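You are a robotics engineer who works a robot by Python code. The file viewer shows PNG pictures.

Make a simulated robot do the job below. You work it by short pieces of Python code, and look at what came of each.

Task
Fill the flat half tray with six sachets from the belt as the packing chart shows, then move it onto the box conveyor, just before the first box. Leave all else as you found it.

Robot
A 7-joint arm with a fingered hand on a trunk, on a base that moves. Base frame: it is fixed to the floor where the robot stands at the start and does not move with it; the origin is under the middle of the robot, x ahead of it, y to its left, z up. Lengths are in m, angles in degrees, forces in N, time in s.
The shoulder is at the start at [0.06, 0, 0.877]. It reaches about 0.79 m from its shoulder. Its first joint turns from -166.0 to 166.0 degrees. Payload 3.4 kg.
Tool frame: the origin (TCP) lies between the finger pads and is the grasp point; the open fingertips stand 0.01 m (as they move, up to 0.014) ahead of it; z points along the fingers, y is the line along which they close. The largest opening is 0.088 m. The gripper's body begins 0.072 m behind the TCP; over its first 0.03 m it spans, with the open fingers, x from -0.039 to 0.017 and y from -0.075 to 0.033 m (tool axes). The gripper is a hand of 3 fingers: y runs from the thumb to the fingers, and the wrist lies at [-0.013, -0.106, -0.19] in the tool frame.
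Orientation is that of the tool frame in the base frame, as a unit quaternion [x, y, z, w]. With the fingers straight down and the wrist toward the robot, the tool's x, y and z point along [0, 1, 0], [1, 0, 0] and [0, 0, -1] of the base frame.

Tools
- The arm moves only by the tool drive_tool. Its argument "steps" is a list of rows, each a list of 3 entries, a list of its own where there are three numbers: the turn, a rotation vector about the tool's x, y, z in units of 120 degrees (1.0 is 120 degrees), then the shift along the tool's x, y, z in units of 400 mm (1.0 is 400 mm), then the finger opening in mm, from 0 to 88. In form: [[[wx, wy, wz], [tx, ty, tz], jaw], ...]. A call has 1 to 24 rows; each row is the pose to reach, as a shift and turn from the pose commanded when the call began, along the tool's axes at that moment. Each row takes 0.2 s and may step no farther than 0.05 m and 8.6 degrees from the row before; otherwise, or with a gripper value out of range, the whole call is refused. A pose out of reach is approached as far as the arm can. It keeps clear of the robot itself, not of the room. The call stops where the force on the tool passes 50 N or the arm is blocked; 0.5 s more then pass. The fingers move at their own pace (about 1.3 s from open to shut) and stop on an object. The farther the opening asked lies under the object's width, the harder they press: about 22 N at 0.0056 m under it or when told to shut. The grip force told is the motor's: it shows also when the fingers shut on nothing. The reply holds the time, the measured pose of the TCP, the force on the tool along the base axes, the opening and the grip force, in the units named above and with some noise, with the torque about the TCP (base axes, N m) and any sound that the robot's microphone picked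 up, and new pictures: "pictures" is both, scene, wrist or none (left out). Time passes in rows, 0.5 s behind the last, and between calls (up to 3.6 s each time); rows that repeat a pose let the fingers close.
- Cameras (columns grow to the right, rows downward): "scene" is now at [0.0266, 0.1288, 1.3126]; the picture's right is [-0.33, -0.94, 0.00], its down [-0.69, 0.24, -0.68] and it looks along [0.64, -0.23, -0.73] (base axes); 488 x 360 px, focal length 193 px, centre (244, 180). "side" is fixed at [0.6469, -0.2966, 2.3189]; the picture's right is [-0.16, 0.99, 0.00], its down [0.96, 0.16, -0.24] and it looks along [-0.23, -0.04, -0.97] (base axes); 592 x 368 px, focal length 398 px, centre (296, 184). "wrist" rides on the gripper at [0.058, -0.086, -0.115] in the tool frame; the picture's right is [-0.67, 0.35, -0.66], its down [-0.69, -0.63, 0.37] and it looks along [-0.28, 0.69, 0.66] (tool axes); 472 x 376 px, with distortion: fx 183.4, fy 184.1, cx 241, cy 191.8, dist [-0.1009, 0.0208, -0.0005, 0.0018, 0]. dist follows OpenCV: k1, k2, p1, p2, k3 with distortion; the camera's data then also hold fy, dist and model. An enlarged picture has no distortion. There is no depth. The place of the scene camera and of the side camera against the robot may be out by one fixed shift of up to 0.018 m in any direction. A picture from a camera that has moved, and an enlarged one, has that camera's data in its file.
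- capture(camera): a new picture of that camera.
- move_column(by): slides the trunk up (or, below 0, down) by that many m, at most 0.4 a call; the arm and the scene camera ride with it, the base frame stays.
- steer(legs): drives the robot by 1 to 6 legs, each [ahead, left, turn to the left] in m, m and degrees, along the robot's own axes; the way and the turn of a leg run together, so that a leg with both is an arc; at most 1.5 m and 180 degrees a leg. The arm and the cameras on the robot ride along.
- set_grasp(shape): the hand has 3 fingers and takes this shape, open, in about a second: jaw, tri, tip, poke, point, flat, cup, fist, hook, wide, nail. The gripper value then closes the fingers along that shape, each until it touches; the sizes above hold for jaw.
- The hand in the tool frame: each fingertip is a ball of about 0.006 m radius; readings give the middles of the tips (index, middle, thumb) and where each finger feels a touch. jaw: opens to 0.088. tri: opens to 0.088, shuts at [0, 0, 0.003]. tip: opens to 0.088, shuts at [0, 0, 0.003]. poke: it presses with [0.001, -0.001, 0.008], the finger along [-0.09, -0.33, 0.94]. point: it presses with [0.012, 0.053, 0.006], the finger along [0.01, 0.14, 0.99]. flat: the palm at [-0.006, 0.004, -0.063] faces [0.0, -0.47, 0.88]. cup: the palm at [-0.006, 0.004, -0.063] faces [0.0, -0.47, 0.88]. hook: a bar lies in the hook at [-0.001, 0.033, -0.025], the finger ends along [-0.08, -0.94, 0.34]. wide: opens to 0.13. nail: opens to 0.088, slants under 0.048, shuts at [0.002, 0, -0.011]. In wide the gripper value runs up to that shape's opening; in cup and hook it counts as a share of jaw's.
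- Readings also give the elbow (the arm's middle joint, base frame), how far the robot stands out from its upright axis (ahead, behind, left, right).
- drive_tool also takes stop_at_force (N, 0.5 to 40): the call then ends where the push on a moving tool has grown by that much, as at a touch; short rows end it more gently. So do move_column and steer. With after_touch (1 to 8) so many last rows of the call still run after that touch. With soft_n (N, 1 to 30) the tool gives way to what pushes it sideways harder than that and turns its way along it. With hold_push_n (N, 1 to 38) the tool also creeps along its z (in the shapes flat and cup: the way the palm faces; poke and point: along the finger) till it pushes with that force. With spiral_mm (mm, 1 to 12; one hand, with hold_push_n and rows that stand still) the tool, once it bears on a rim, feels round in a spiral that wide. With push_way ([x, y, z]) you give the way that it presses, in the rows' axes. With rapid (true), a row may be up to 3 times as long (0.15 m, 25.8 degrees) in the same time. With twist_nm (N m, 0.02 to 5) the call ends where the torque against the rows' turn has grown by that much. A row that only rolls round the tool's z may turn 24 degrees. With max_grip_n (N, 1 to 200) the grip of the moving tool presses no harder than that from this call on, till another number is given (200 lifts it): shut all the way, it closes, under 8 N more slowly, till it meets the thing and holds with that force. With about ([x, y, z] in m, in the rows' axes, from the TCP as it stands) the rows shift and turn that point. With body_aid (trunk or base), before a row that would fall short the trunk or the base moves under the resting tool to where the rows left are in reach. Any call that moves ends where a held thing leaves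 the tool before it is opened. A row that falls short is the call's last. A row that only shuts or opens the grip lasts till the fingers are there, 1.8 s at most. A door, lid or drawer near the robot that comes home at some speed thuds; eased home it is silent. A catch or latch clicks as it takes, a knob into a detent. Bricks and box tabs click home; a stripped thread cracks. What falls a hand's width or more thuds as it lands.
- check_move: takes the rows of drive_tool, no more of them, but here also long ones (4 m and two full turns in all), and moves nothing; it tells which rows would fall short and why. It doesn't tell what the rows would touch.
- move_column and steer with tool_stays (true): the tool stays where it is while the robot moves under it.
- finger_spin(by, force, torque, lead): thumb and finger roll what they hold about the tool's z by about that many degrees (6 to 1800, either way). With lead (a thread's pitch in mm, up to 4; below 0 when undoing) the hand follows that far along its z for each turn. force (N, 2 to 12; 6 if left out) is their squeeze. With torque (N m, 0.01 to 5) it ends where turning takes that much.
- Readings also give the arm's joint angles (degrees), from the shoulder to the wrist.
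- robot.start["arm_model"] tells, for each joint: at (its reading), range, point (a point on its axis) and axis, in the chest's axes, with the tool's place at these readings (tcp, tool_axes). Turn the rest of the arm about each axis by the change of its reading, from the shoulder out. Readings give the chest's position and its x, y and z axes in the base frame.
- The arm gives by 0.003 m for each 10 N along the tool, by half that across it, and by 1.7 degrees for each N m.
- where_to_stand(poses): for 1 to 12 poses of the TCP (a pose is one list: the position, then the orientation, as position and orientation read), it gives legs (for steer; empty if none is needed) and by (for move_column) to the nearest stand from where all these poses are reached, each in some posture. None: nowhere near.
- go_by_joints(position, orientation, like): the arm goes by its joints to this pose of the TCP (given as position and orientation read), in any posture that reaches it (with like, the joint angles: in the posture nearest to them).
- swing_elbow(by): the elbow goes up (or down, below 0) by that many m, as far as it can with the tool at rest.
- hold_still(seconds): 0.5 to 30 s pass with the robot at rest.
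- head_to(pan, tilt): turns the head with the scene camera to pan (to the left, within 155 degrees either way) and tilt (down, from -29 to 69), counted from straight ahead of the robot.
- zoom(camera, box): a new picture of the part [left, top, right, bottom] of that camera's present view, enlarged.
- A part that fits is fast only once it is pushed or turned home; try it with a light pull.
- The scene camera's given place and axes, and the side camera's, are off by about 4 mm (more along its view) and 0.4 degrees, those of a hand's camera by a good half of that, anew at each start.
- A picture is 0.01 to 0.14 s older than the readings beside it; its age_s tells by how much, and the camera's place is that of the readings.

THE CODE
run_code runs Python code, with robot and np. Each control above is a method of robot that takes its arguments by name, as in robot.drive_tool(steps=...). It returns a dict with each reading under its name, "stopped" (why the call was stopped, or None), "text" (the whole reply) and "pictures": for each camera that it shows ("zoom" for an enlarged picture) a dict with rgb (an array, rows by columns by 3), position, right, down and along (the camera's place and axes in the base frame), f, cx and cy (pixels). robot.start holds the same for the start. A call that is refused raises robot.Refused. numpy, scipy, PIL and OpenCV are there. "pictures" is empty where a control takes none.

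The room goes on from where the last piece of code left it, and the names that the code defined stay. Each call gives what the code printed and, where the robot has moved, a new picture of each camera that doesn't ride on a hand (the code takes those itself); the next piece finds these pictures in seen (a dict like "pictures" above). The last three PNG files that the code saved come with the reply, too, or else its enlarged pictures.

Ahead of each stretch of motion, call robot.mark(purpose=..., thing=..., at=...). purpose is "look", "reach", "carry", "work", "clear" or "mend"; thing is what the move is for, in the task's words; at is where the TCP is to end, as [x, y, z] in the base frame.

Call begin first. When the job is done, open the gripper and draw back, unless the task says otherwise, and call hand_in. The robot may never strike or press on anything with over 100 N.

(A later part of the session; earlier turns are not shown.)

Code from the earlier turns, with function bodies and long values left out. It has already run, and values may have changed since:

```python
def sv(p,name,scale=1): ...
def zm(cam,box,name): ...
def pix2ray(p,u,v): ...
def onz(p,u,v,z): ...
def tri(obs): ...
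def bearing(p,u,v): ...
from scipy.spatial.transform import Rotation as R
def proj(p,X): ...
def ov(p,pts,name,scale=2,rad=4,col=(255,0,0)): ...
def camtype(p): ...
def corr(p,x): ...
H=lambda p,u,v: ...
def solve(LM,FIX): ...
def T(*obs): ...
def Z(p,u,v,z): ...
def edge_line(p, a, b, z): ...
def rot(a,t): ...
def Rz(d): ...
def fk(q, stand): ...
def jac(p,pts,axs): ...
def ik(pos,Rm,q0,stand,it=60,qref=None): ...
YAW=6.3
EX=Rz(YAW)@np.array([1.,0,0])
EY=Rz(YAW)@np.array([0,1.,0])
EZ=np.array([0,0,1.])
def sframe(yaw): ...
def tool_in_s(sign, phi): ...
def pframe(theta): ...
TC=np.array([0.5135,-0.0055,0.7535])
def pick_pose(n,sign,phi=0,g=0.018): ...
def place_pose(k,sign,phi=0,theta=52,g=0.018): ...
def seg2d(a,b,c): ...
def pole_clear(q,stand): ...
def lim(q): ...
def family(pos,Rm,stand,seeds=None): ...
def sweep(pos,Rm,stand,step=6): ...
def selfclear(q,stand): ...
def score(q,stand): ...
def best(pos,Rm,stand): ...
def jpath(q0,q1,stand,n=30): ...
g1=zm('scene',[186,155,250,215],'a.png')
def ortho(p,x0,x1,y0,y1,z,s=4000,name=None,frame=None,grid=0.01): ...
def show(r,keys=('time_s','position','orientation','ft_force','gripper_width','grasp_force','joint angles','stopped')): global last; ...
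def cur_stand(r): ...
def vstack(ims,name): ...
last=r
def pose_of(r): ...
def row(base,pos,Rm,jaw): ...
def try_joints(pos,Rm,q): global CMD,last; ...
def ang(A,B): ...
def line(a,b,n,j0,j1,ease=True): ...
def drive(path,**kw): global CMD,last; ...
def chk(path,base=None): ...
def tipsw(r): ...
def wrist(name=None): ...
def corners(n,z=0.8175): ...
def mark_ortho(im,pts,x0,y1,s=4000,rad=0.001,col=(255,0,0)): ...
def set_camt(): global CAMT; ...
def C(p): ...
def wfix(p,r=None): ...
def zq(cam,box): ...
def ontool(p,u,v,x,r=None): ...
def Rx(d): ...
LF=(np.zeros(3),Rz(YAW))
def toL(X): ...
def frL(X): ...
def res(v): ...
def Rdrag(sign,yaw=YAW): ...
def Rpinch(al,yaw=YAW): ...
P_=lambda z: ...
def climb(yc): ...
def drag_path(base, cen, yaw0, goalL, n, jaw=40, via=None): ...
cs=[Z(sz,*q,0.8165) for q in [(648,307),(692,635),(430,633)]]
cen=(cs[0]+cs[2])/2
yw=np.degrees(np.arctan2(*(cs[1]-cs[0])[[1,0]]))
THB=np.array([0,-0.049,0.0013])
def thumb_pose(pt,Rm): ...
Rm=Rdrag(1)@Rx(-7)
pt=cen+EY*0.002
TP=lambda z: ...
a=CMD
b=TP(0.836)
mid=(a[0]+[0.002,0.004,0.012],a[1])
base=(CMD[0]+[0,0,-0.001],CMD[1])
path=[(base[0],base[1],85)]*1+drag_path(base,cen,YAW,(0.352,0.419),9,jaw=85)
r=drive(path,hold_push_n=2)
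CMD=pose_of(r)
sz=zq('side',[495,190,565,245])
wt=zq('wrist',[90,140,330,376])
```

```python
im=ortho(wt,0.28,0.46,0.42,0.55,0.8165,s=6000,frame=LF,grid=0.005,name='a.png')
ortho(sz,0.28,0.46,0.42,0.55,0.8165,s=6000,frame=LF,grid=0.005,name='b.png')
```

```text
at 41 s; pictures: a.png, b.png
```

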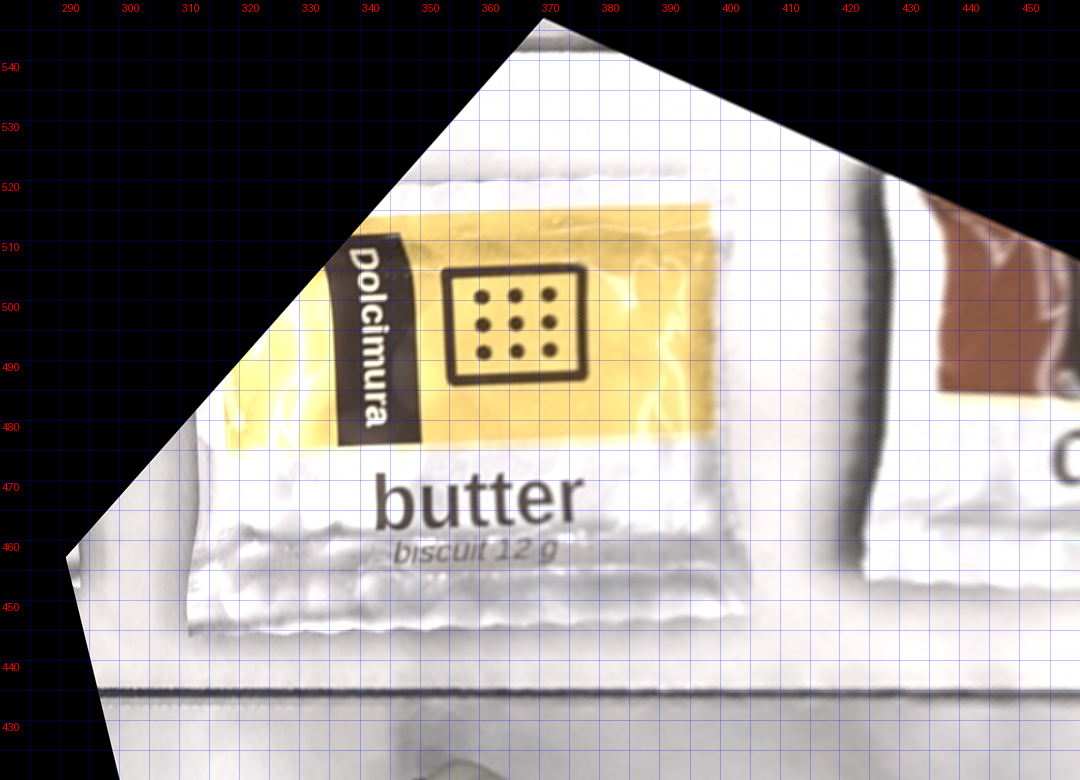

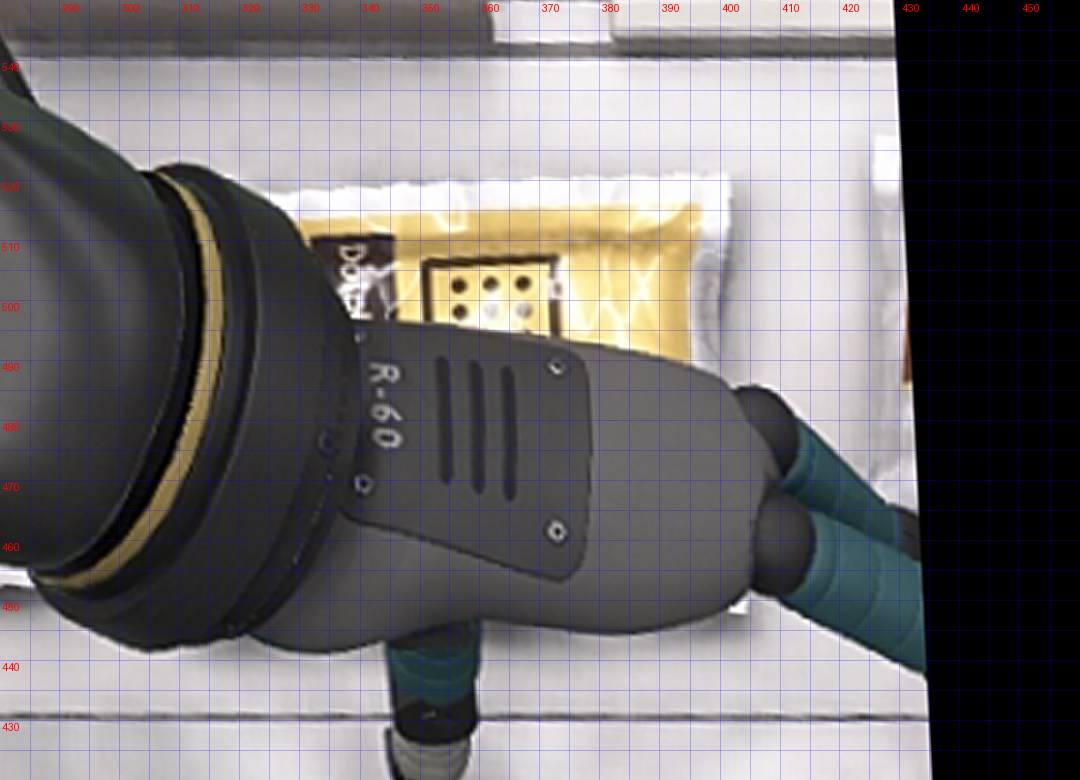

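```python
def clamp_pose(cL,yawL,sign,g=0.020,z=0.8172,dx=0.0,phi=0):
    F=Rz(YAW+yawL); c=frL([cL[0],cL[1],0])
    if sign>0: Rm=Rz(YAW+yawL+5.1)@tool_in_s(1,phi)@Rx(-1.1); mid=np.array([-0.0045,0,0])
    else: Rm=Rz(YAW+yawL-2.9)@tool_in_s(-1,phi)@Rx(-1.1); mid=np.array([0.0025,0,0])
    p=c+F@[dx,g,0]-Rm@mid; p[2]=z; return p,Rm
cL=(0.3568,0.483); yL=2.1
pos,Rm=clamp_pose(cL,yL,1,dx=0.0005,phi=1)
robot.mark(purpose='mend',thing='first butter sachet',at=pos.round(4).tolist())
P_=lambda z:np.array([pos[0],pos[1],z])
a=(CMD[0]+[-0.004,0.006,0.010],CMD[1])
path=[(a[0],a[1],99)]+line(a,(P_(0.838),Rm),4,99,99)+[(P_(z),Rm,99) for z in (0.833,0.827,0.822,0.8185,0.8172)]
r=drive(path); print(r.get('touch'),r['fingertips'],[toL(t) for t in tipsw(r)])
wt=zq('wrist',[130,140,310,350]); ov(wt,tipsw(last),'a.png')
```

```text
{'time_s': 43.8, 'position': [0.2975, 0.5442, 0.8152], 'orientation': [0.62, 0.784, 0.001, 0.012], 'ft_force': [-0.1, -0.4, 2.0], 'gripper_width': 0.1007, 'grasp_force': 0.1, 'joint angles': [-62.3, 50.5, 24.5, 92.8, -77.8, 53.5, 120.7], 'stopped': None}
[None, [-0.0068, 0.0573, 0.006], None] [[0.0056, 0.0569, -0.003], [-0.0107, 0.0549, 0.0003], [-0.0005, -0.0567, -0.0012]] [array([0.4111, 0.5208, 0.819 ]), array([0.4112, 0.5044, 0.816 ]), array([0.2992, 0.5008, 0.8155])]
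at 44 s; pictures: scene, side, a.png
```

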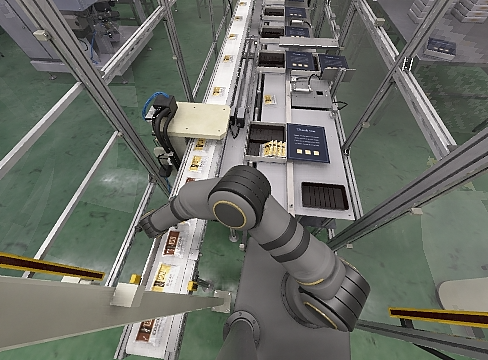

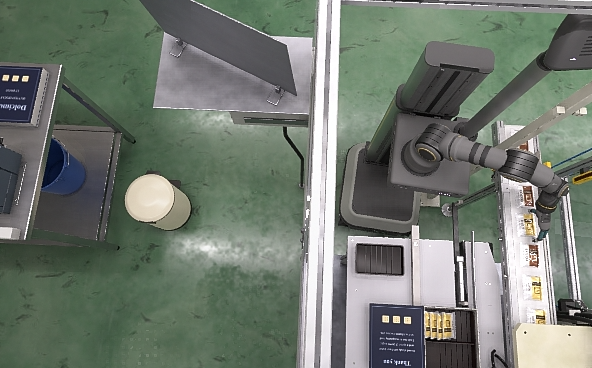

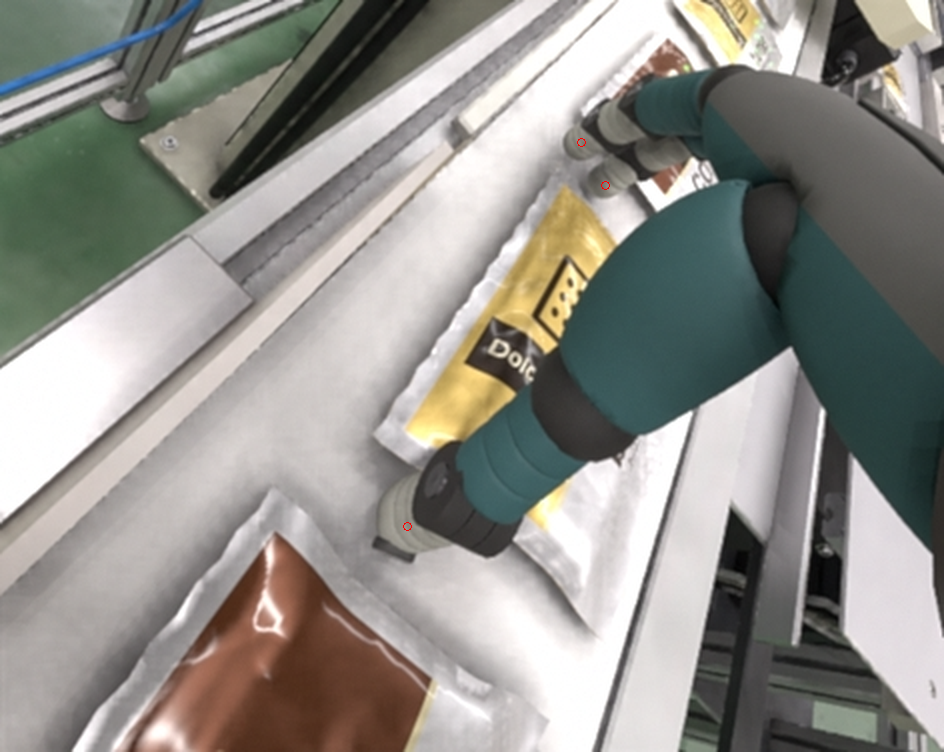

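```python
p1=CMD[0]+[0,0,0.0022]+EX*0.001
r=drive([(p1,CMD[1],99),(p1,CMD[1],80),(p1,CMD[1],80)],max_grip_n=3); print(r.get('touch'),r['fingertips'],[toL(t) for t in tipsw(r)])
wt=zq('wrist',[130,140,310,350]); ov(wt,tipsw(last),'a.png')
```

```text
{'time_s': 45.1, 'position': [0.2988, 0.5435, 0.8177], 'orientation': [0.62, 0.784, 0.002, 0.012], 'ft_force': [-0.8, 0.5, 2.4], 'gripper_width': 0.0905, 'grasp_force': 2.8, 'joint angles': [-62.3, 50.1, 24.5, 93.0, -77.7, 53.6, 120.6], 'stopped': None}
[[0.0039, 0.0468, 0.0058], [-0.0076, 0.051, 0.0069], [-0.0017, -0.0463, 0.0021]] [[0.0044, 0.0497, 0.0022], [-0.0095, 0.0508, 0.0029], [0.0011, -0.05, 0.0015]] [array([0.4055, 0.5178, 0.8163]), array([0.4083, 0.5042, 0.8159]), array([0.3069, 0.5024, 0.8153])]
at 45 s; pictures: scene, side, a.png
```

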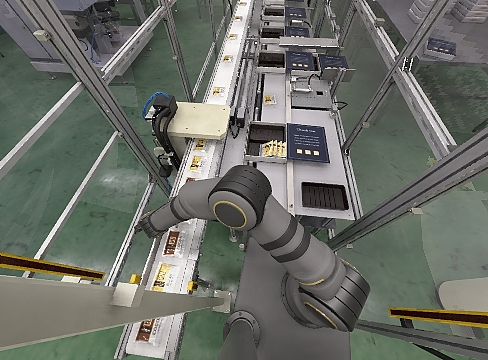

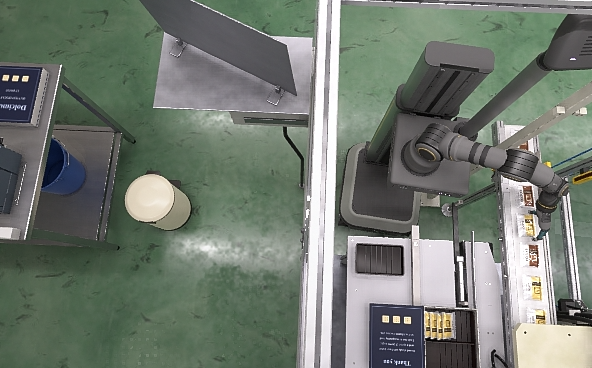

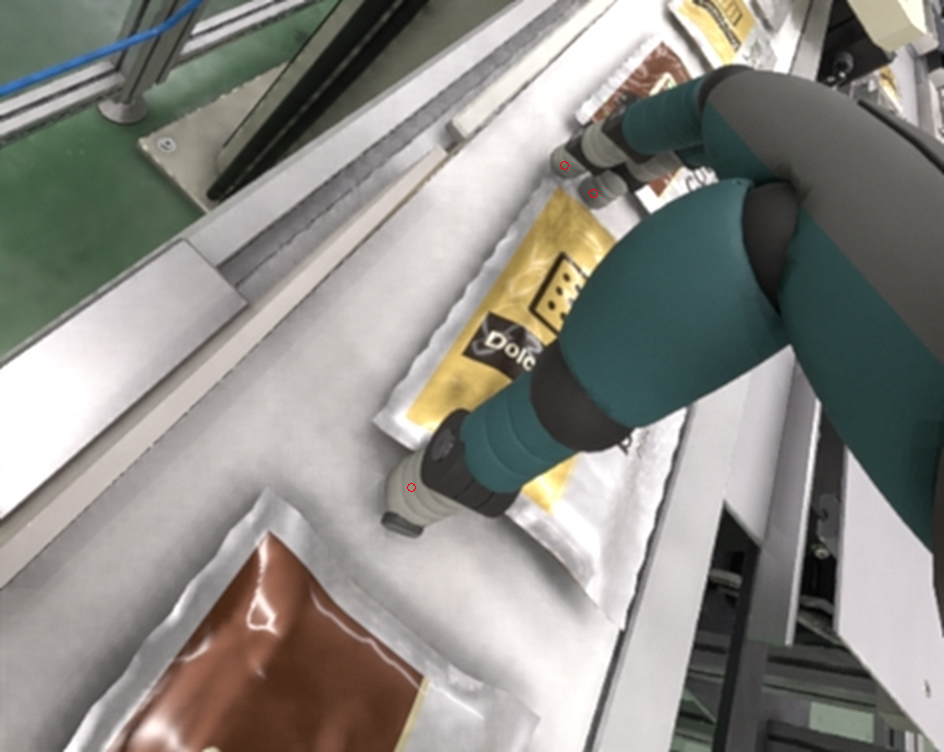

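```python
sz=zq('side',[495,190,565,245]); ov(C(sz),tipsw(last),'a.png')
a=CMD; Rm2=Rz(-2.1)@a[1]; goal=a[0]-EY*0.0635-EX*0.004+[0,0,0.0003]
robot.mark(purpose='work',thing='first butter sachet',at=goal.round(4).tolist())
r=drive(line(a,(goal,Rm2),9,80,80)); print(r.get('touch'),r['fingertips'],[toL(t) for t in tipsw(r)])
sz=zq('side',[490,190,560,245]); ov(C(sz),tipsw(last),'b.png')
wt=zq('wrist',[130,140,330,376]); ov(wt,tipsw(last),'c.png')
```

```text
{'time_s': 47.5, 'position': [0.3012, 0.4786, 0.8192], 'orientation': [0.634, 0.773, 0.002, 0.009], 'ft_force': [0.3, 0.6, 0.3], 'gripper_width': 0.0791, 'grasp_force': 2.3, 'joint angles': [-59.4, 40.6, 22.8, 110.1, -80.8, 48.9, 130.1], 'stopped': None}
[[0.0045, 0.0433, 0.0069], [-0.0096, 0.0438, 0.0027], [-0.0016, -0.0421, 0.0013]] [[0.0065, 0.0452, 0.003], [-0.0091, 0.0478, 0.0028], [-0.0003, -0.0481, 0.0017]] [array([0.3964, 0.453 , 0.8168]), array([0.4003, 0.4377, 0.8172]), array([0.304 , 0.4382, 0.8168])]
at 48 s; pictures: scene, side, a.png, b.png, c.png
```

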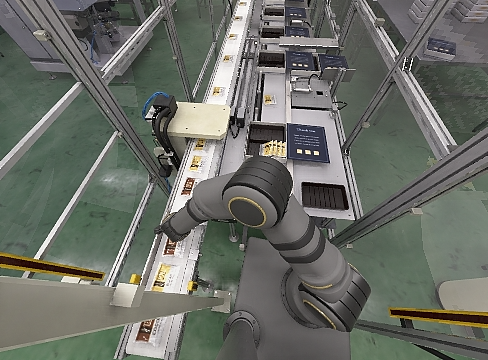

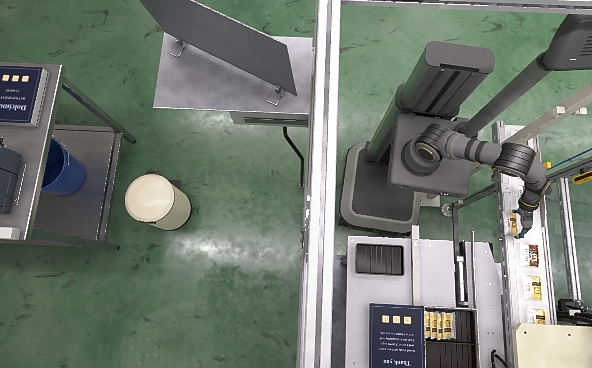

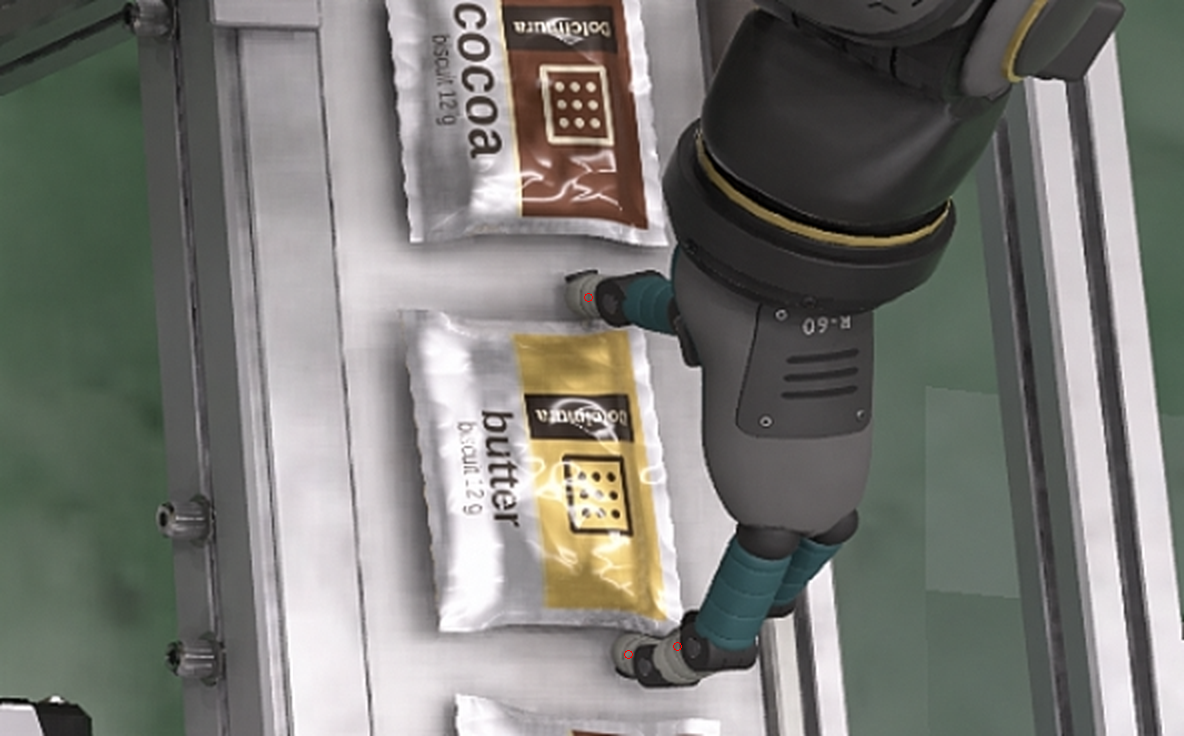

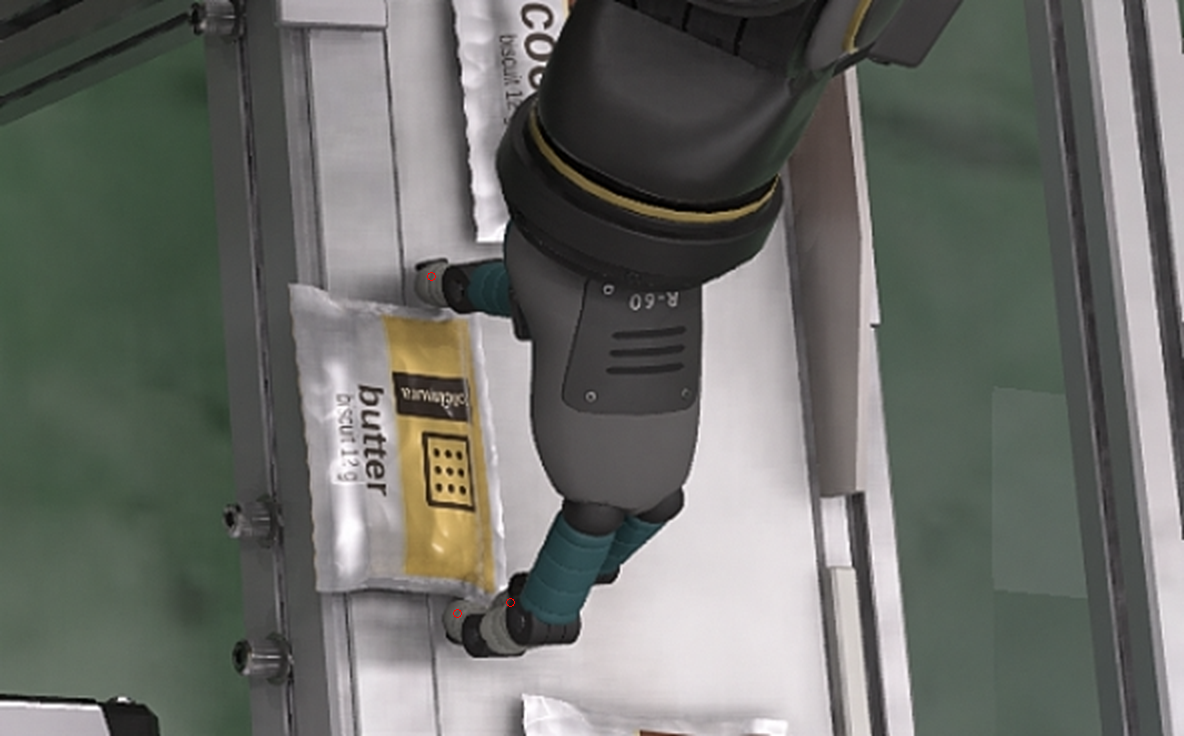

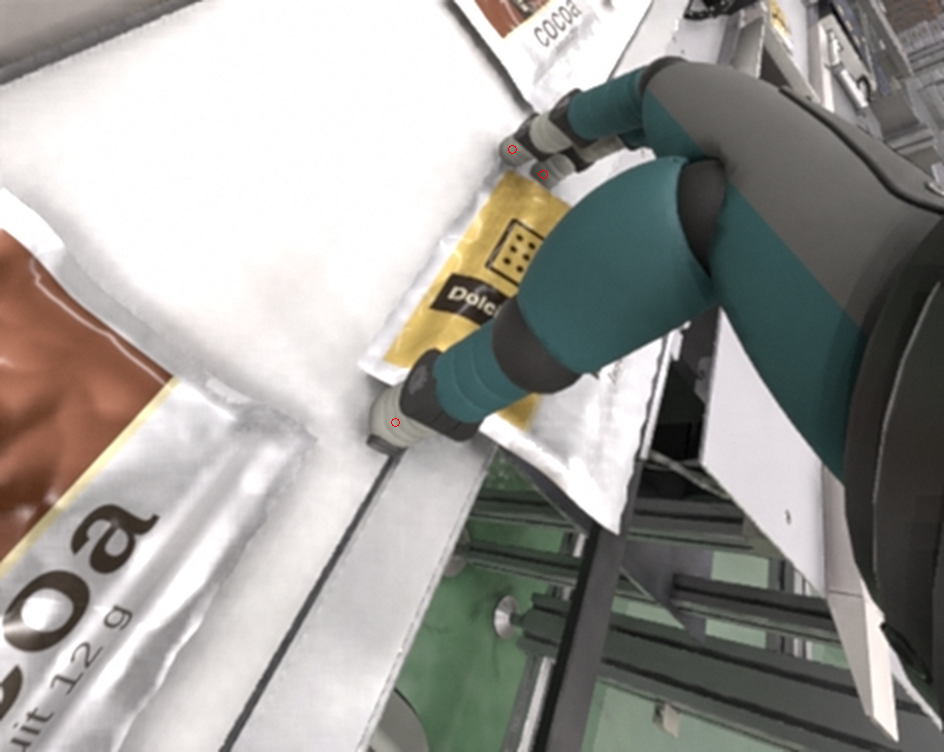

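```python
for a,b in [((290,285),(620,531)),((478,312),(358,365)),((507,599),(505,165))]:
    X,e=T((sz,*a),(wt,*b)); print(toL(X),e)
```

```text
[0.3121 0.3857 0.8399] [0.001 0.001]
[0.3112 0.4526 0.8115] [0.0016 0.0016]
[0.3938 0.4521 0.8136] [0.002 0.002]
at 48 s; pictures: none, as the robot has not moved
```

```python
def simik(path,q0=None,verbose=True,every=3):
    st_=cur_stand(last); q=np.array(q0 if q0 is not None else last['joint angles']); out=[]
    for i,w in enumerate(path):
        q,e=ik(w[0],w[1],q,st_,it=15); out.append(q)
        if verbose and (i%every==0 or i==len(path)-1 or e>1e-3):
            pts=fk(q,st_)[2]; print(i,q.round(0),'err %.4f pole %.3f'%(e,pole_clear(q,st_)),'elb',pts[3].round(2),'wr',pts[5].round(2))
    return out
pin=(frL([0.353,0.40,0.818]),Rpinch(25))
plc=(TC+EY*(-0.075)+EZ*0.055,Rpinch(70))
qs=simik(line(CMD,pin,14,90,34)+line(pin,plc,10,0,0))
print(chk([(*pin,34),(*plc,34)]))
for nm,ps in (('pin',pin),('plc',plc),('pin47',(frL([0.47,0.40,0.818]),Rpinch(25)))):
    F=sweep(*ps,cur_stand(last),step=14); F.sort(key=lambda q:(q[5]>0,q[6]>0,q[2])); print(nm); print(np.array(F).round(0)[::2])
```

```text
0 [-58.  40.  23. 110. -79.  48. 132.] err 0.0000 pole 0.084 elb [0.22 0.25 1.25] wr [0.2  0.45 1.01]
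3 [-51.  38.  25. 112. -69.  40. 140.] err 0.0000 pole 0.108 elb [0.23 0.23 1.26] wr [0.24 0.43 1.02]
6 [-40.  35.  28. 117. -56.  28. 149.] err 0.0000 pole 0.139 elb [0.25 0.2  1.27] wr [0.27 0.4  1.03]
9 [-28.  35.  32. 124. -44.  14. 156.] err 0.0000 pole 0.166 elb [0.27 0.17 1.27] wr [0.3  0.35 1.02]
12 [-18.  37.  37. 129. -36.   3. 160.] err 0.0000 pole 0.181 elb [0.29 0.15 1.26] wr [0.31 0.32 1.  ]
15 [  6.  36.  46. 136. -39.  10. 154.] err 0.0000 pole 0.232 elb [0.3  0.08 1.27] wr [0.34 0.25 1.01]
18 [ 38.  34.  50. 135. -44.  29. 130.] err 0.0000 pole 0.249 elb [ 0.27 -0.01  1.27] wr [0.41 0.13 1.02]
21 [ 45.  38.  38. 118. -54.  40. 114.] err 0.0000 pole 0.249 elb [ 0.27 -0.04  1.26] wr [0.48 0.01 1.03]
23 [ 45.  43.  32. 107. -59.  44. 109.] err 0.0000 pole 0.249 elb [ 0.28 -0.05  1.24] wr [ 0.51 -0.05  1.02]
every row is in reach
fingertips at the last pose, as now bent (base frame): [[0.53, -0.121, 0.789], [0.515, -0.126, 0.788], [0.515, -0.035, 0.821]]
pin
[[ -16.   38.   37.  130. -103.   -0. -130.]
 [ -15.   38.   37.  130. -132.   -0. -101.]
 [ -15.   38.   37.  130. -162.   -0.  -71.]
 [ -15.   38.   38.  130.  137.   -0.  -10.]
 [ -15.   38.   38.  130.  107.   -0.   20.]
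 [   1.   50.   54.  130.   86.  -14.   32.]
 [  16.   74.   69.  130.   77.  -38.   24.]
 [  24.  102.   78.  130.   67.  -62.   13.]
 [ -15.   38.   38.  130.  -61.    0. -172.]
 [ -15.   38.   38.  131.  -91.    0. -142.]
 [-127.   95.  -76.  130.  130.   89.   77.]
 [-118.   68.  -66.  130.  116.   68.   63.]
 [-101.   45.  -49.  130.  106.   47.   53.]
 [ -77.   34.  -24.  130.  100.   30.   47.]
 [ -49.   31.    3.  130.   96.   18.   43.]
 [ -22.   35.   31.  131.   91.    4.   39.]
 [ -16.   38.   37.  131.   78.    0.   49.]
 [ -15.   38.   37.  130.   48.    0.   79.]
 [ -15.   38.   37.  130.   18.    0.  108.]
 [ -15.   38.   37.  130.  -11.    0.  138.]
 [ -15.   38.   38.  130.  -41.    0.  168.]]
plc
[[ -42.  111.  -94.  106.  103.   84.   21.]
 [ -40.   85.  -79.  106.   83.   62.   20.]
 [ -33.   64.  -63.  107.   60.   44.   28.]
 [ -21.   50.  -46.  107.   33.   33.   44.]
 [  -7.   42.  -29.  107.    6.   29.   64.]
 [  10.   38.   -9.  107.  -20.   30.   84.]
 [  30.   39.   14.  107.  -44.   36.  100.]
 [  50.   45.   38.  107.  -64.   47.  112.]
 [  67.   61.   61.  107.  -84.   63.  118.]
 [  76.   84.   78.  107. -103.   84.  116.]
 [  77.  109.   93.  107. -124.  104.  108.]]
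pin47
[[-102.  110.  -88.  108.  137.  100.   81.]
 [ -98.   85.  -74.  108.  117.   82.   68.]
 [ -87.   62.  -56.  108.  100.   62.   61.]
 [ -68.   47.  -33.  108.   84.   44.   60.]
 [ -46.   42.   -7.  108.   66.   30.   67.]
 [ -27.   42.   15.  108.   43.   21.   82.]
 [ -14.   46.   29.  108.   14.   17.  104.]
 [  -5.   51.   40.  108.  -16.   17.  129.]
 [   4.   58.   52.  108.  -46.   22.  152.]
 [  14.   73.   66.  108.  -74.   35.  167.]
 [  21.   97.   81.  108.  -95.   56.  170.]]
at 48 s; pictures: scene, side
```

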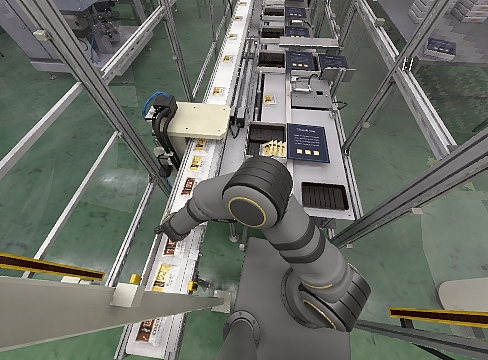

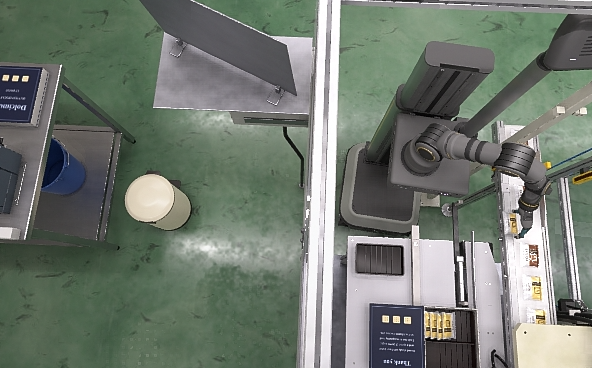

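```python
def rot_about(pose,pt,axis,deg):
    Q=rot(axis,np.radians(deg)); return (pt+Q@(pose[0]-pt),Q@pose[1])
tw=tipsw(last); pv=(tw[1]+tw[2])/2+(CMD[0]-pose_of(last)[0])
path=[]
for i,dg in enumerate((7,15,22)):
    p_,M_=rot_about(CMD,pv,EX,dg); path.append((p_+[0,0,0.0005*(i+1)],M_,80))
path.append((p_+[0,0,0.0015],M_,96))
path+=[(p_+[0,0,0.010],M_,96),(p_+[0,0,0.026],M_,96)]
robot.mark(purpose='work',thing='first butter sachet',at=path[-1][0].round(4).tolist())
r=drive(path); print(r.get('touch'),r['fingertips'],[toL(t) for t in tipsw(r)])
sz=zq('side',[490,190,560,245]); ov(C(sz),tipsw(last),'b.png')
wt=zq('wrist',[130,140,330,376]); ov(wt,tipsw(last),'c.png')
vstack([ortho(p,0.28,0.46,0.36,0.46,0.819,s=6000,frame=LF,grid=0.005) for p in (sz,wt)],'a.png')
```

```text
{'time_s': 50.7, 'position': [0.3012, 0.4804, 0.8456], 'orientation': [0.624, 0.76, 0.133, -0.123], 'ft_force': [0.0, 0.3, 0.0], 'gripper_width': 0.0951, 'grasp_force': 0.2, 'joint angles': [-45.3, 33.1, 32.3, 126.7, -112.9, 42.6, 167.2], 'stopped': None}
None [[0.0047, 0.0502, 0.0022], [-0.0101, 0.0538, 0.0007], [0.0003, -0.0534, -0.0009]] [array([0.4017, 0.4535, 0.8476]), array([0.4066, 0.4394, 0.844 ]), array([0.2989, 0.4403, 0.8439])]
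at 51 s; pictures: scene, side, b.png, c.png, a.png
```

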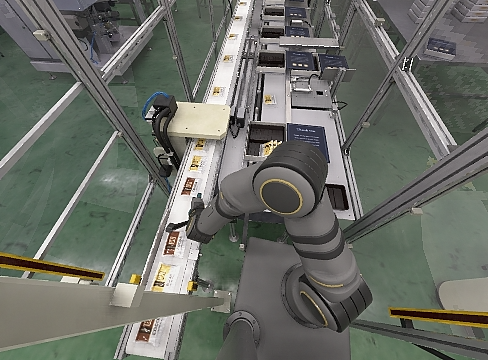

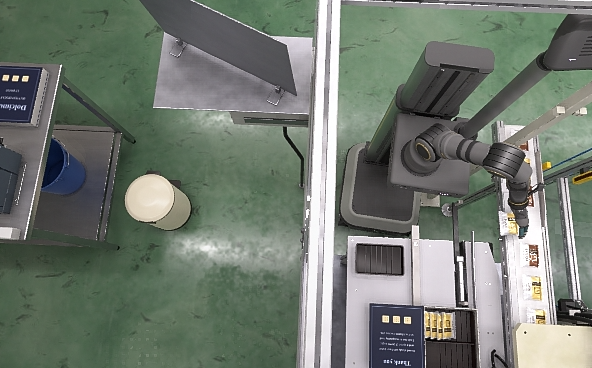

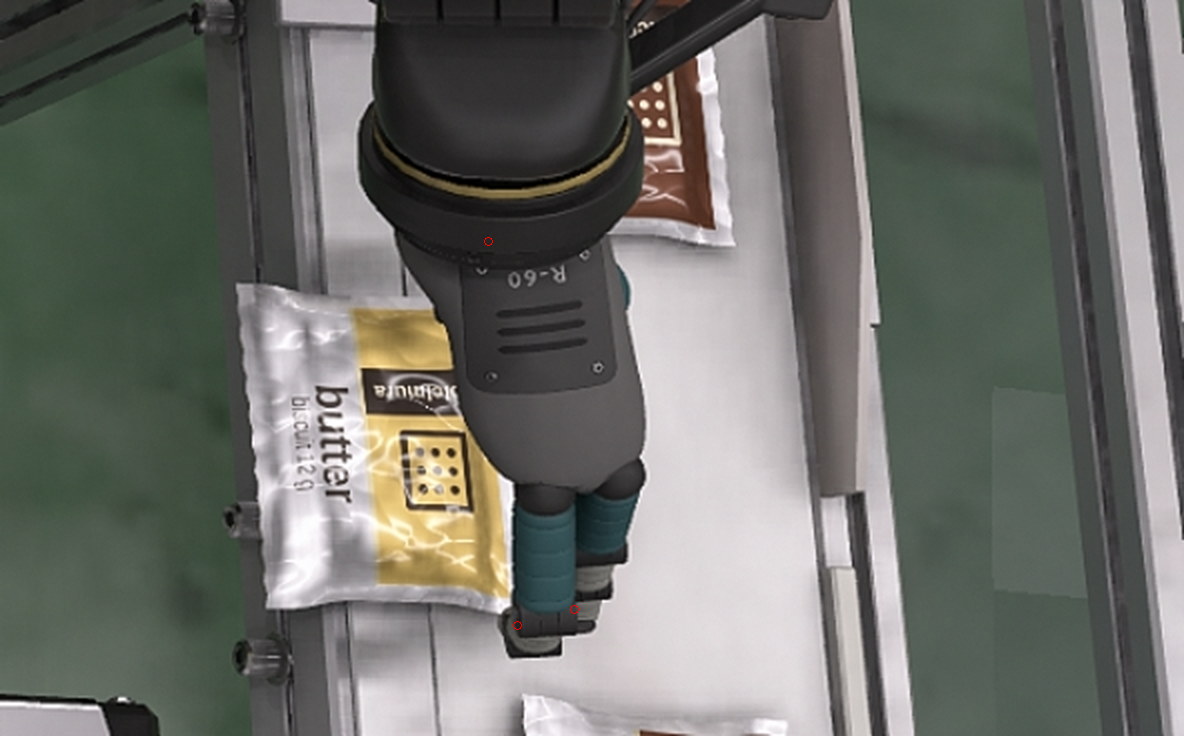

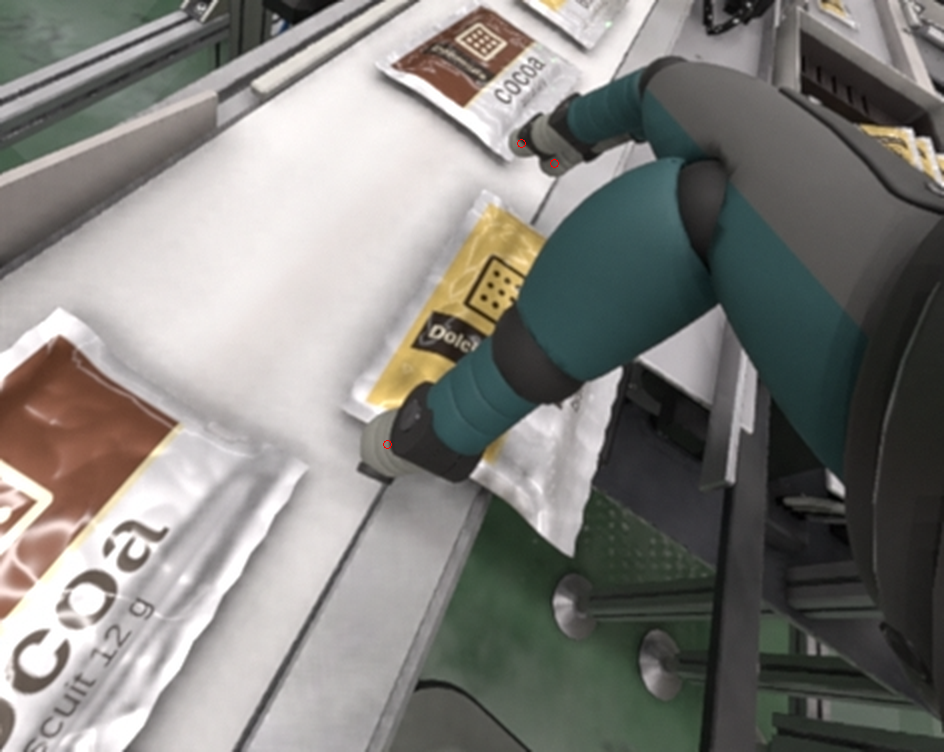

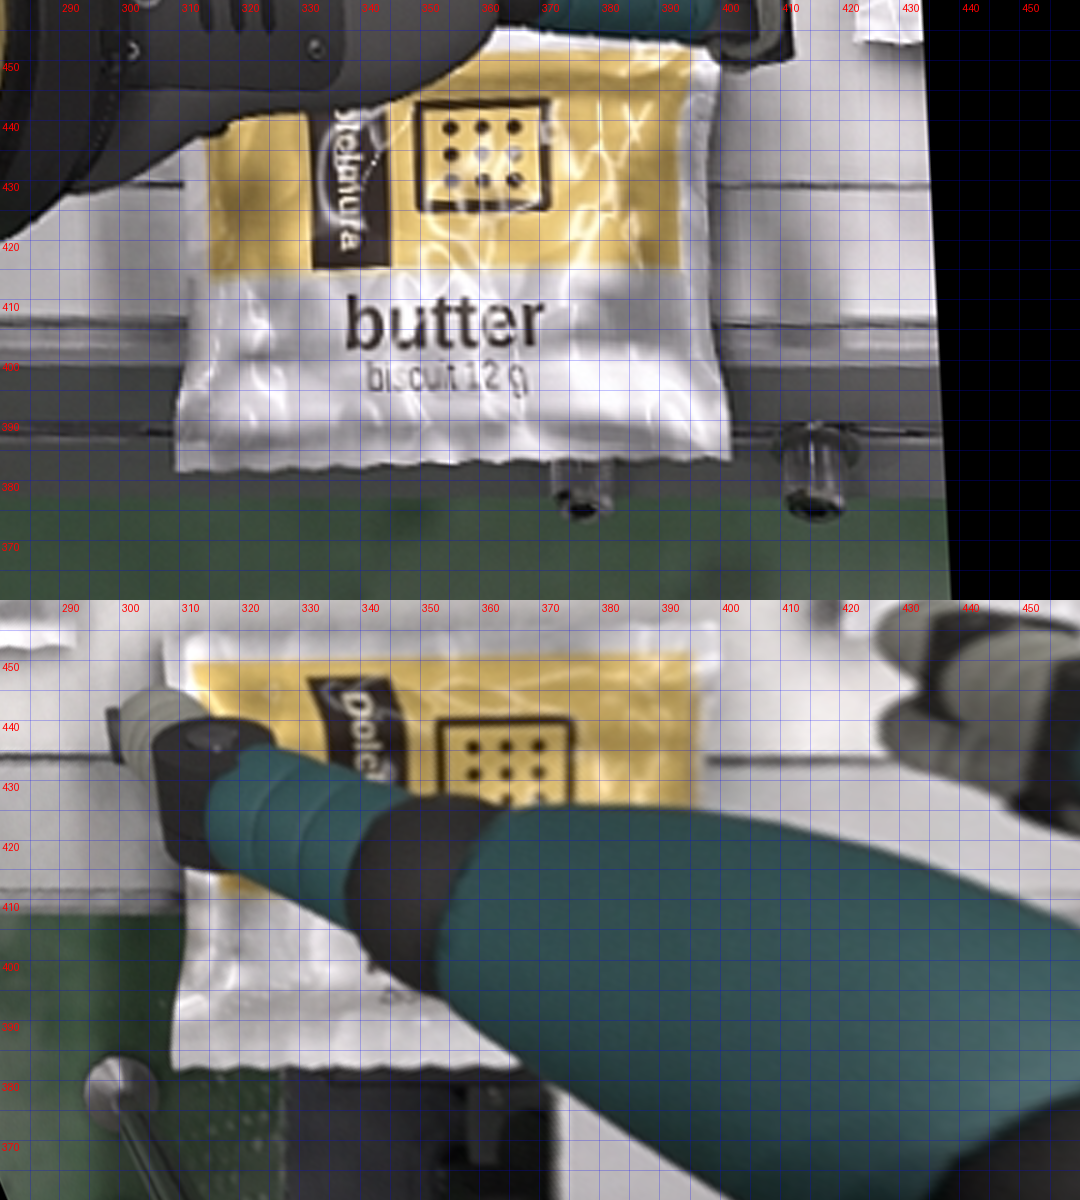

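```python
def bez(P,t):
    P=[np.array(p,float) for p in P]
    while len(P)>1: P=[(1-t)*a+t*b for a,b in zip(P[:-1],P[1:])]
    return P[0]
def curve(a,b,ctrl,j0,j1,rot_span=(0,1),jaw_span=(0,1),vmax=0.042,wmax=8.3,ends=(0.45,0.45),nmin=2,rvec=None):
    # Bezier path with slerp; rows spaced under the step limits, eased at both ends
    Pp=[a[0]]+list(ctrl)+[b[0]]; rv=R.from_matrix(a[1].T@b[1]).as_rotvec() if rvec is None else rvec
    ts=np.linspace(0,1,401); ps=np.array([bez(Pp,t) for t in ts])
    u=np.clip((ts-rot_span[0])/(rot_span[1]-rot_span[0]),0,1); u=0.7*u+0.3*(3*u*u-2*u**3)
    cost=np.maximum(np.linalg.norm(np.diff(ps,axis=0),axis=1)/vmax,np.diff(u)*np.degrees(np.linalg.norm(rv))/wmax)
    s_=np.r_[0,np.cumsum(cost)]; tot=s_[-1]
    for n in range(nmin,200):
        w=np.ones(n); 
        w[0]=min(w[0],ends[0]); w[-1]=min(w[-1],ends[1])
        if n>4: w[1]=(1+ends[0])/2+0.05 if ends[0]<1 else 1; w[-2]=(1+ends[1])/2+0.05 if ends[1]<1 else 1
        if w.sum()>=tot: break
    out=[]
    for sv_ in np.cumsum(w)/w.sum()*tot:
        t=np.interp(sv_,s_,ts); uu=np.interp(t,ts,u); jj=np.clip((t-jaw_span[0])/(jaw_span[1]-jaw_span[0]),0,1)
        out.append((bez(Pp,t),a[1]@R.from_rotvec(rv*uu).as_matrix(),j0+(j1-j0)*jj))
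    return out
def hand_pts(pose,j):
    p,M=pose[0],pose[1]; h=j/2000+0.006
    L=[((0.005,h,0.003),.0065),((-0.009,h,0.003),.0065),((0,-h,0.002),.0065),((0.005,h+0.010,-0.008),.008),((-0.010,h+0.010,-0.008),.008),((0.005,h*0.7+0.028,-0.026),.009),((-0.014,h*0.7+0.028,-0.026),.009),((0,-h*0.6-0.016,-0.016),.009)]
    return [(p+M@np.array(x),r_) for x,r_ in L]
def boxd(X,lo,hi): return np.linalg.norm(np.maximum(np.maximum(np.array(lo)-X,X-np.array(hi)),0))
def hand_clear(path,boxes,j_start,lag=2):
    out=[]; js=[j_start]*lag+[w[2] for w in path]; jr=[]; j=j_start
    for w in path:
        j+=np.clip(w[2]-j,-13,13); jr.append(j)
    jr=[j_start]+jr
    for i,w in enumerate(path):
        out.append(min(boxd(toL(X),lo,hi)-r_ for jj in (jr[i],jr[i+1],w[2]) for X,r_ in hand_pts(w,jj) for lo,hi in boxes))
    return np.round(np.array(out)*1000).astype(int)
FRAME=[((-0.1,0.404,0.76),(0.7,0.55,0.8106)),((-0.1,0.409,0.76),(0.7,0.432,0.8136)),((-0.1,0.537,0.76),(0.362,0.55,0.843)),((0.42,-0.2,0.7),(0.9,0.40,0.753)),((0.38,0.295,0.7),(0.9,0.305,0.77))]
def sbox(x,y,z=0.819): return ((x-0.0465,y-0.0365,z-0.0055),(x+0.0465,y+0.0365,z+0.0055))
AL=25
def pinch_pose(xL,yawL=0,yf=0.3975,back=0.0):
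    Rm=Rpinch(AL,YAW+yawL); a=np.radians(AL)
    mid=frL([xL,yf+0.01125*np.tan(a),0.8188]); return (mid-Rm[:,2]*(0.003+back),Rm)
pre=pinch_pose(0.353,1,back=0.028); pin=pinch_pose(0.353,1)
c1=frL([0.352,0.42,0.875]); c2=frL([0.353,0.345,0.875])
path=curve(CMD,pre,[c1,c2],36,36,rot_span=(0,0.85))
print(len(path),hand_clear(path,FRAME+[sbox(0.355,0.419),sbox(0.245,0.488,0.8165),sbox(0.47,0.488,0.8165)],96))
print(chk(path)); qs=simik(path)
print('bolts',toL(T((sz,238,520),(g1,935,436))[0]),T((sz,238,520),(g1,935,436))[1])
```

```text
15 [14 15 15 16 17 18 17 16 15 16 17 17 16 15  9]
would fall short: row 12, 13, 14, 15 (row 12: joint 2, 7 at its end (1 is at the shoulder); short by 0.003 m and 4.0 degrees; another posture of the arm reaches the last pose; with body_aid the robot looks for a place from which the rows are in reach)
fingertips at the last pose, as now bent (base frame): [[0.317, 0.392, 0.784], [0.302, 0.388, 0.781], [0.307, 0.433, 0.88]]
0 [ -44.   32.   33.  127. -111.   41.  169.] err 0.0000 pole 0.096 elb [0.23 0.2  1.28] wr [0.21 0.38 1.02]
3 [-36.  26.  36. 130. -97.  31. 172.] err 0.0030 pole 0.117 elb [0.23 0.17 1.29] wr [0.23 0.36 1.04]
4 [-33.  25.  37. 131. -92.  27. 172.] err 0.0054 pole 0.125 elb [0.23 0.16 1.3 ] wr [0.24 0.36 1.05]
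5 [-30.  23.  37. 132. -85.  23. 172.] err 0.0049 pole 0.133 elb [0.23 0.16 1.3 ] wr [0.25 0.35 1.05]
6 [-27.  22.  38. 132. -78.  19. 172.] err 0.0005 pole 0.141 elb [0.23 0.15 1.3 ] wr [0.26 0.34 1.06]
9 [-11.  24.  47. 135. -56.  12. 164.] err 0.0000 pole 0.167 elb [0.25 0.12 1.3 ] wr [0.29 0.31 1.05]
12 [  5.  33.  55. 137. -45.   8. 163.] err 0.0000 pole 0.195 elb [0.29 0.09 1.28] wr [0.31 0.28 1.03]
14 [ -2.  37.  47. 135. -45.   3. 166.] err 0.0000 pole 0.197 elb [0.3  0.11 1.26] wr [0.31 0.28 1.01]
bolts [0.3717 0.3944 0.7844] [0.0001 0.0001]
at 51 s; pictures: scene, side
```

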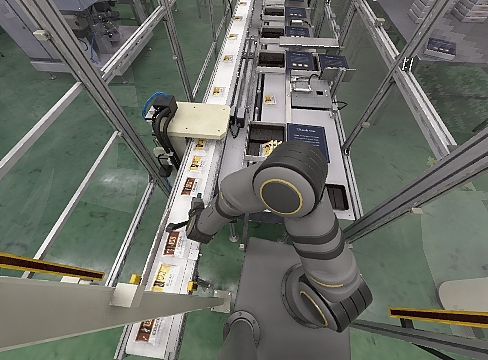

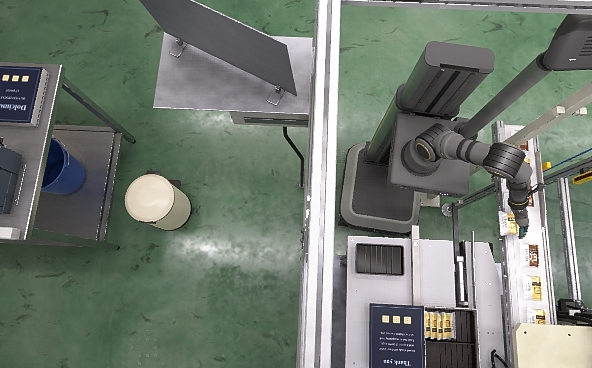

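```python
stand=cur_stand(last)
obs=[[-52.0,34.5,38.6,92.5,-64.5,67.1,107.7],[-57.7,46.8,30.8,94.4,-74.9,59.1,121.4],[-60.2,53.2,28.9,89.0,-75.1,61.4,119.1],[-58.9,46.6,27.5,97.4,-76.3,55.7,123.7],[-56.0,37.4,25.9,114.5,-79.4,50.6,133.8],[-59.9,48.4,22.2,94.1,-80.8,56.5,126.0],[-56.9,39.0,20.1,111.9,-86.1,51.1,135.6],[-62.3,50.1,24.5,93.0,-77.7,53.6,120.6],[-59.4,40.6,22.8,110.1,-80.8,48.9,130.1],[-45.3,33.1,32.3,126.7,-112.9,42.6,167.2]]
for qa,qb in zip(obs[:-1],obs[1:]):
    A=fk(qa,stand)[:2];B=fk(qb,stand)[:2]; q=np.array(qa)
    for w in line(A,B,10,0,0): q,e=ik(w[0],w[1],q,stand,it=10)
    print((q-qb).round(1))
F=sweep(*CMD,stand,step=8); F=[q for q in F if q[5]>0]; F.sort(key=lambda q:q[2]); print(np.array(F).round(0)); print([round(pole_clear(q,stand),3) for q in F])
```

```text
[ 0.8  0.3  1.   0.  -0.7  0.5  0.2]
[ 0.2  0.1  0.3  0.  -0.2  0.1  0. ]
[ 1.3  0.5  1.7 -0.  -1.1  0.9  0.2]
[ 0.5  0.1  0.5 -0.  -0.3  0.3  0.1]
[ 0.4  0.1  0.5  0.  -0.3  0.3  0.1]
[ 0.3  0.1  0.4 -0.  -0.2  0.2  0. ]
[ 0.7  0.2  0.9  0.  -0.6  0.5  0.1]
[ 0.4  0.1  0.5 -0.  -0.3  0.3  0.1]
[-11.4  -3.  -11.9  -0.    1.4  -5.3   3.4]
[[-150.  109.  -85.  127.  118.   54.   17.]
 [-149.  101.  -83.  127.  115.   48.   13.]
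 [-148.   93.  -80.  127.  113.   41.    9.]
 [-146.   84.  -77.  127.  112.   35.    4.]
 [-144.   77.  -74.  127.  111.   28.   -1.]
 [-142.   69.  -71.  127.  112.   22.   -7.]
 [-139.   63.  -68.  127.  114.   17.  -13.]
 [-137.   58.  -65.  127.  119.   13.  -21.]
 [-135.   55.  -63.  127.  125.   10.  -30.]
 [-134.   53.  -61.  127.  132.    8.  -39.]
 [-132.   51.  -60.  127.  140.    7.  -48.]
 [-131.   50.  -59.  127.  148.    6.  -57.]
 [-131.   49.  -58.  127.  156.    6.  -65.]
 [-130.   48.  -57.  127.  164.    6.  -74.]]
[np.float64(0.004), np.float64(-0.001), np.float64(-0.004), np.float64(-0.006), np.float64(-0.006), np.float64(-0.005), np.float64(-0.005), np.float64(-0.004), np.float64(-0.003), np.float64(-0.001), np.float64(0.001), np.float64(0.002), np.float64(0.004), np.float64(0.005)]
at 51 s; pictures: none, as the robot has not moved
```

```python
def selfmotion(q,pose,sgn,n=14,step=8):
    out=[];prev=None;qq=np.array(q,float)
    for k in range(n):
        p,M,pts,axs=fk(qq,stand); nv=np.linalg.svd(jac(p,pts,axs))[2][-1]
        if prev is None: nv*=sgn*np.sign(nv[2])
        elif nv@prev<0: nv=-nv
        prev=nv; qq,e=ik(pose[0],pose[1],qq+nv*step,stand,it=6); out.append(np.r_[qq,e*1000,pole_clear(qq,stand)*1000])
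    return np.array(out).round(0)
qn=np.array(last['joint angles'])
print(selfmotion(qn,CMD,-1)); print(selfmotion(qn,CMD,1,6))
pre2=(pre[0]-EY*0.015+EZ*0.03,pre[1])
for seed in ([-49,31,3,130,96,18,43],[-25,32,25,130,80,8,50],[-10,32,40,130,0,3,120],[-2,35,47,135,-45,3,166]):
    q,e=ik(*pre2,seed,stand); jp=jpath(qn,q,stand,12); print(q.round(0),jp[:4])
    pth=[(*fk(qn+(q-qn)*t,stand)[:2],96) for t in np.linspace(0,1,13)]
    print(hand_clear(pth,FRAME+[sbox(0.355,0.419),sbox(0.245,0.488,0.8165),sbox(0.47,0.488,0.8165)],96))
```

```text
[[ -50.   32.   27.  127. -113.   40.  170.    0.   92.]
 [ -55.   30.   22.  127. -113.   38.  171.    0.   91.]
 [ -60.   30.   17.  127. -112.   36.  172.    2.   91.]
 [ -64.   29.   12.  127. -112.   34.  172.    6.   90.]
 [ -68.   29.    9.  127. -112.   33.  172.    9.   90.]
 [ -70.   29.    6.  127. -111.   32.  172.   12.   90.]
 [ -72.   29.    4.  127. -111.   31.  172.   14.   90.]
 [ -74.   29.    2.  127. -111.   31.  172.   15.   90.]
 [ -75.   29.    1.  127. -111.   30.  172.   16.   90.]
 [ -76.   28.    0.  127. -111.   30.  172.   17.   89.]
 [ -77.   28.   -1.  127. -111.   30.  172.   18.   89.]
 [ -77.   28.   -1.  127. -111.   29.  172.   19.   89.]
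 [ -78.   29.   -2.  127. -111.   29.  172.   19.   89.]
 [ -78.   29.   -2.  127. -111.   29.  172.   19.   89.]]
[[ -40.   35.   37.  127. -115.   46.  166.    0.   92.]
 [ -36.   37.   42.  127. -115.   48.  164.    0.   93.]
 [ -31.   40.   47.  127. -117.   51.  163.    0.   93.]
 [ -27.   43.   51.  127. -118.   55.  160.    0.   92.]
 [ -23.   47.   56.  127. -119.   58.  158.    0.   92.]
 [ -20.   51.   59.  127. -121.   62.  156.    0.   91.]]
[-46.  18.  -0. 138.  76.  22.  57.] (np.float64(0.112), np.float64(0.801), np.float64(0.092), np.float64(0.1))
[14  1 11 13 15 37 55 63 59 55 54 42 36]
[-28.  19.  19. 138.  69.  17.  62.] (np.float64(0.1), np.float64(0.806), np.float64(0.092), np.float64(0.104))
[14 -1 10 17 13 30 45 56 58 58 45 37 36]
[  6.  29.  53. 138.   3.   7. 120.] (np.float64(0.063), np.float64(0.813), np.float64(0.092), np.float64(0.106))
[14 -4 -5 14 21 18 23 27 33 37 39 36 36]
[ 14.  36.  62. 138. -44.  10. 163.] (np.float64(0.046), np.float64(0.817), np.float64(0.092), np.float64(0.104))
[14 -2 -6  1 12 15 19 18 20 23 28 34 36]
at 51 s; pictures: none, as the robot has not moved
```

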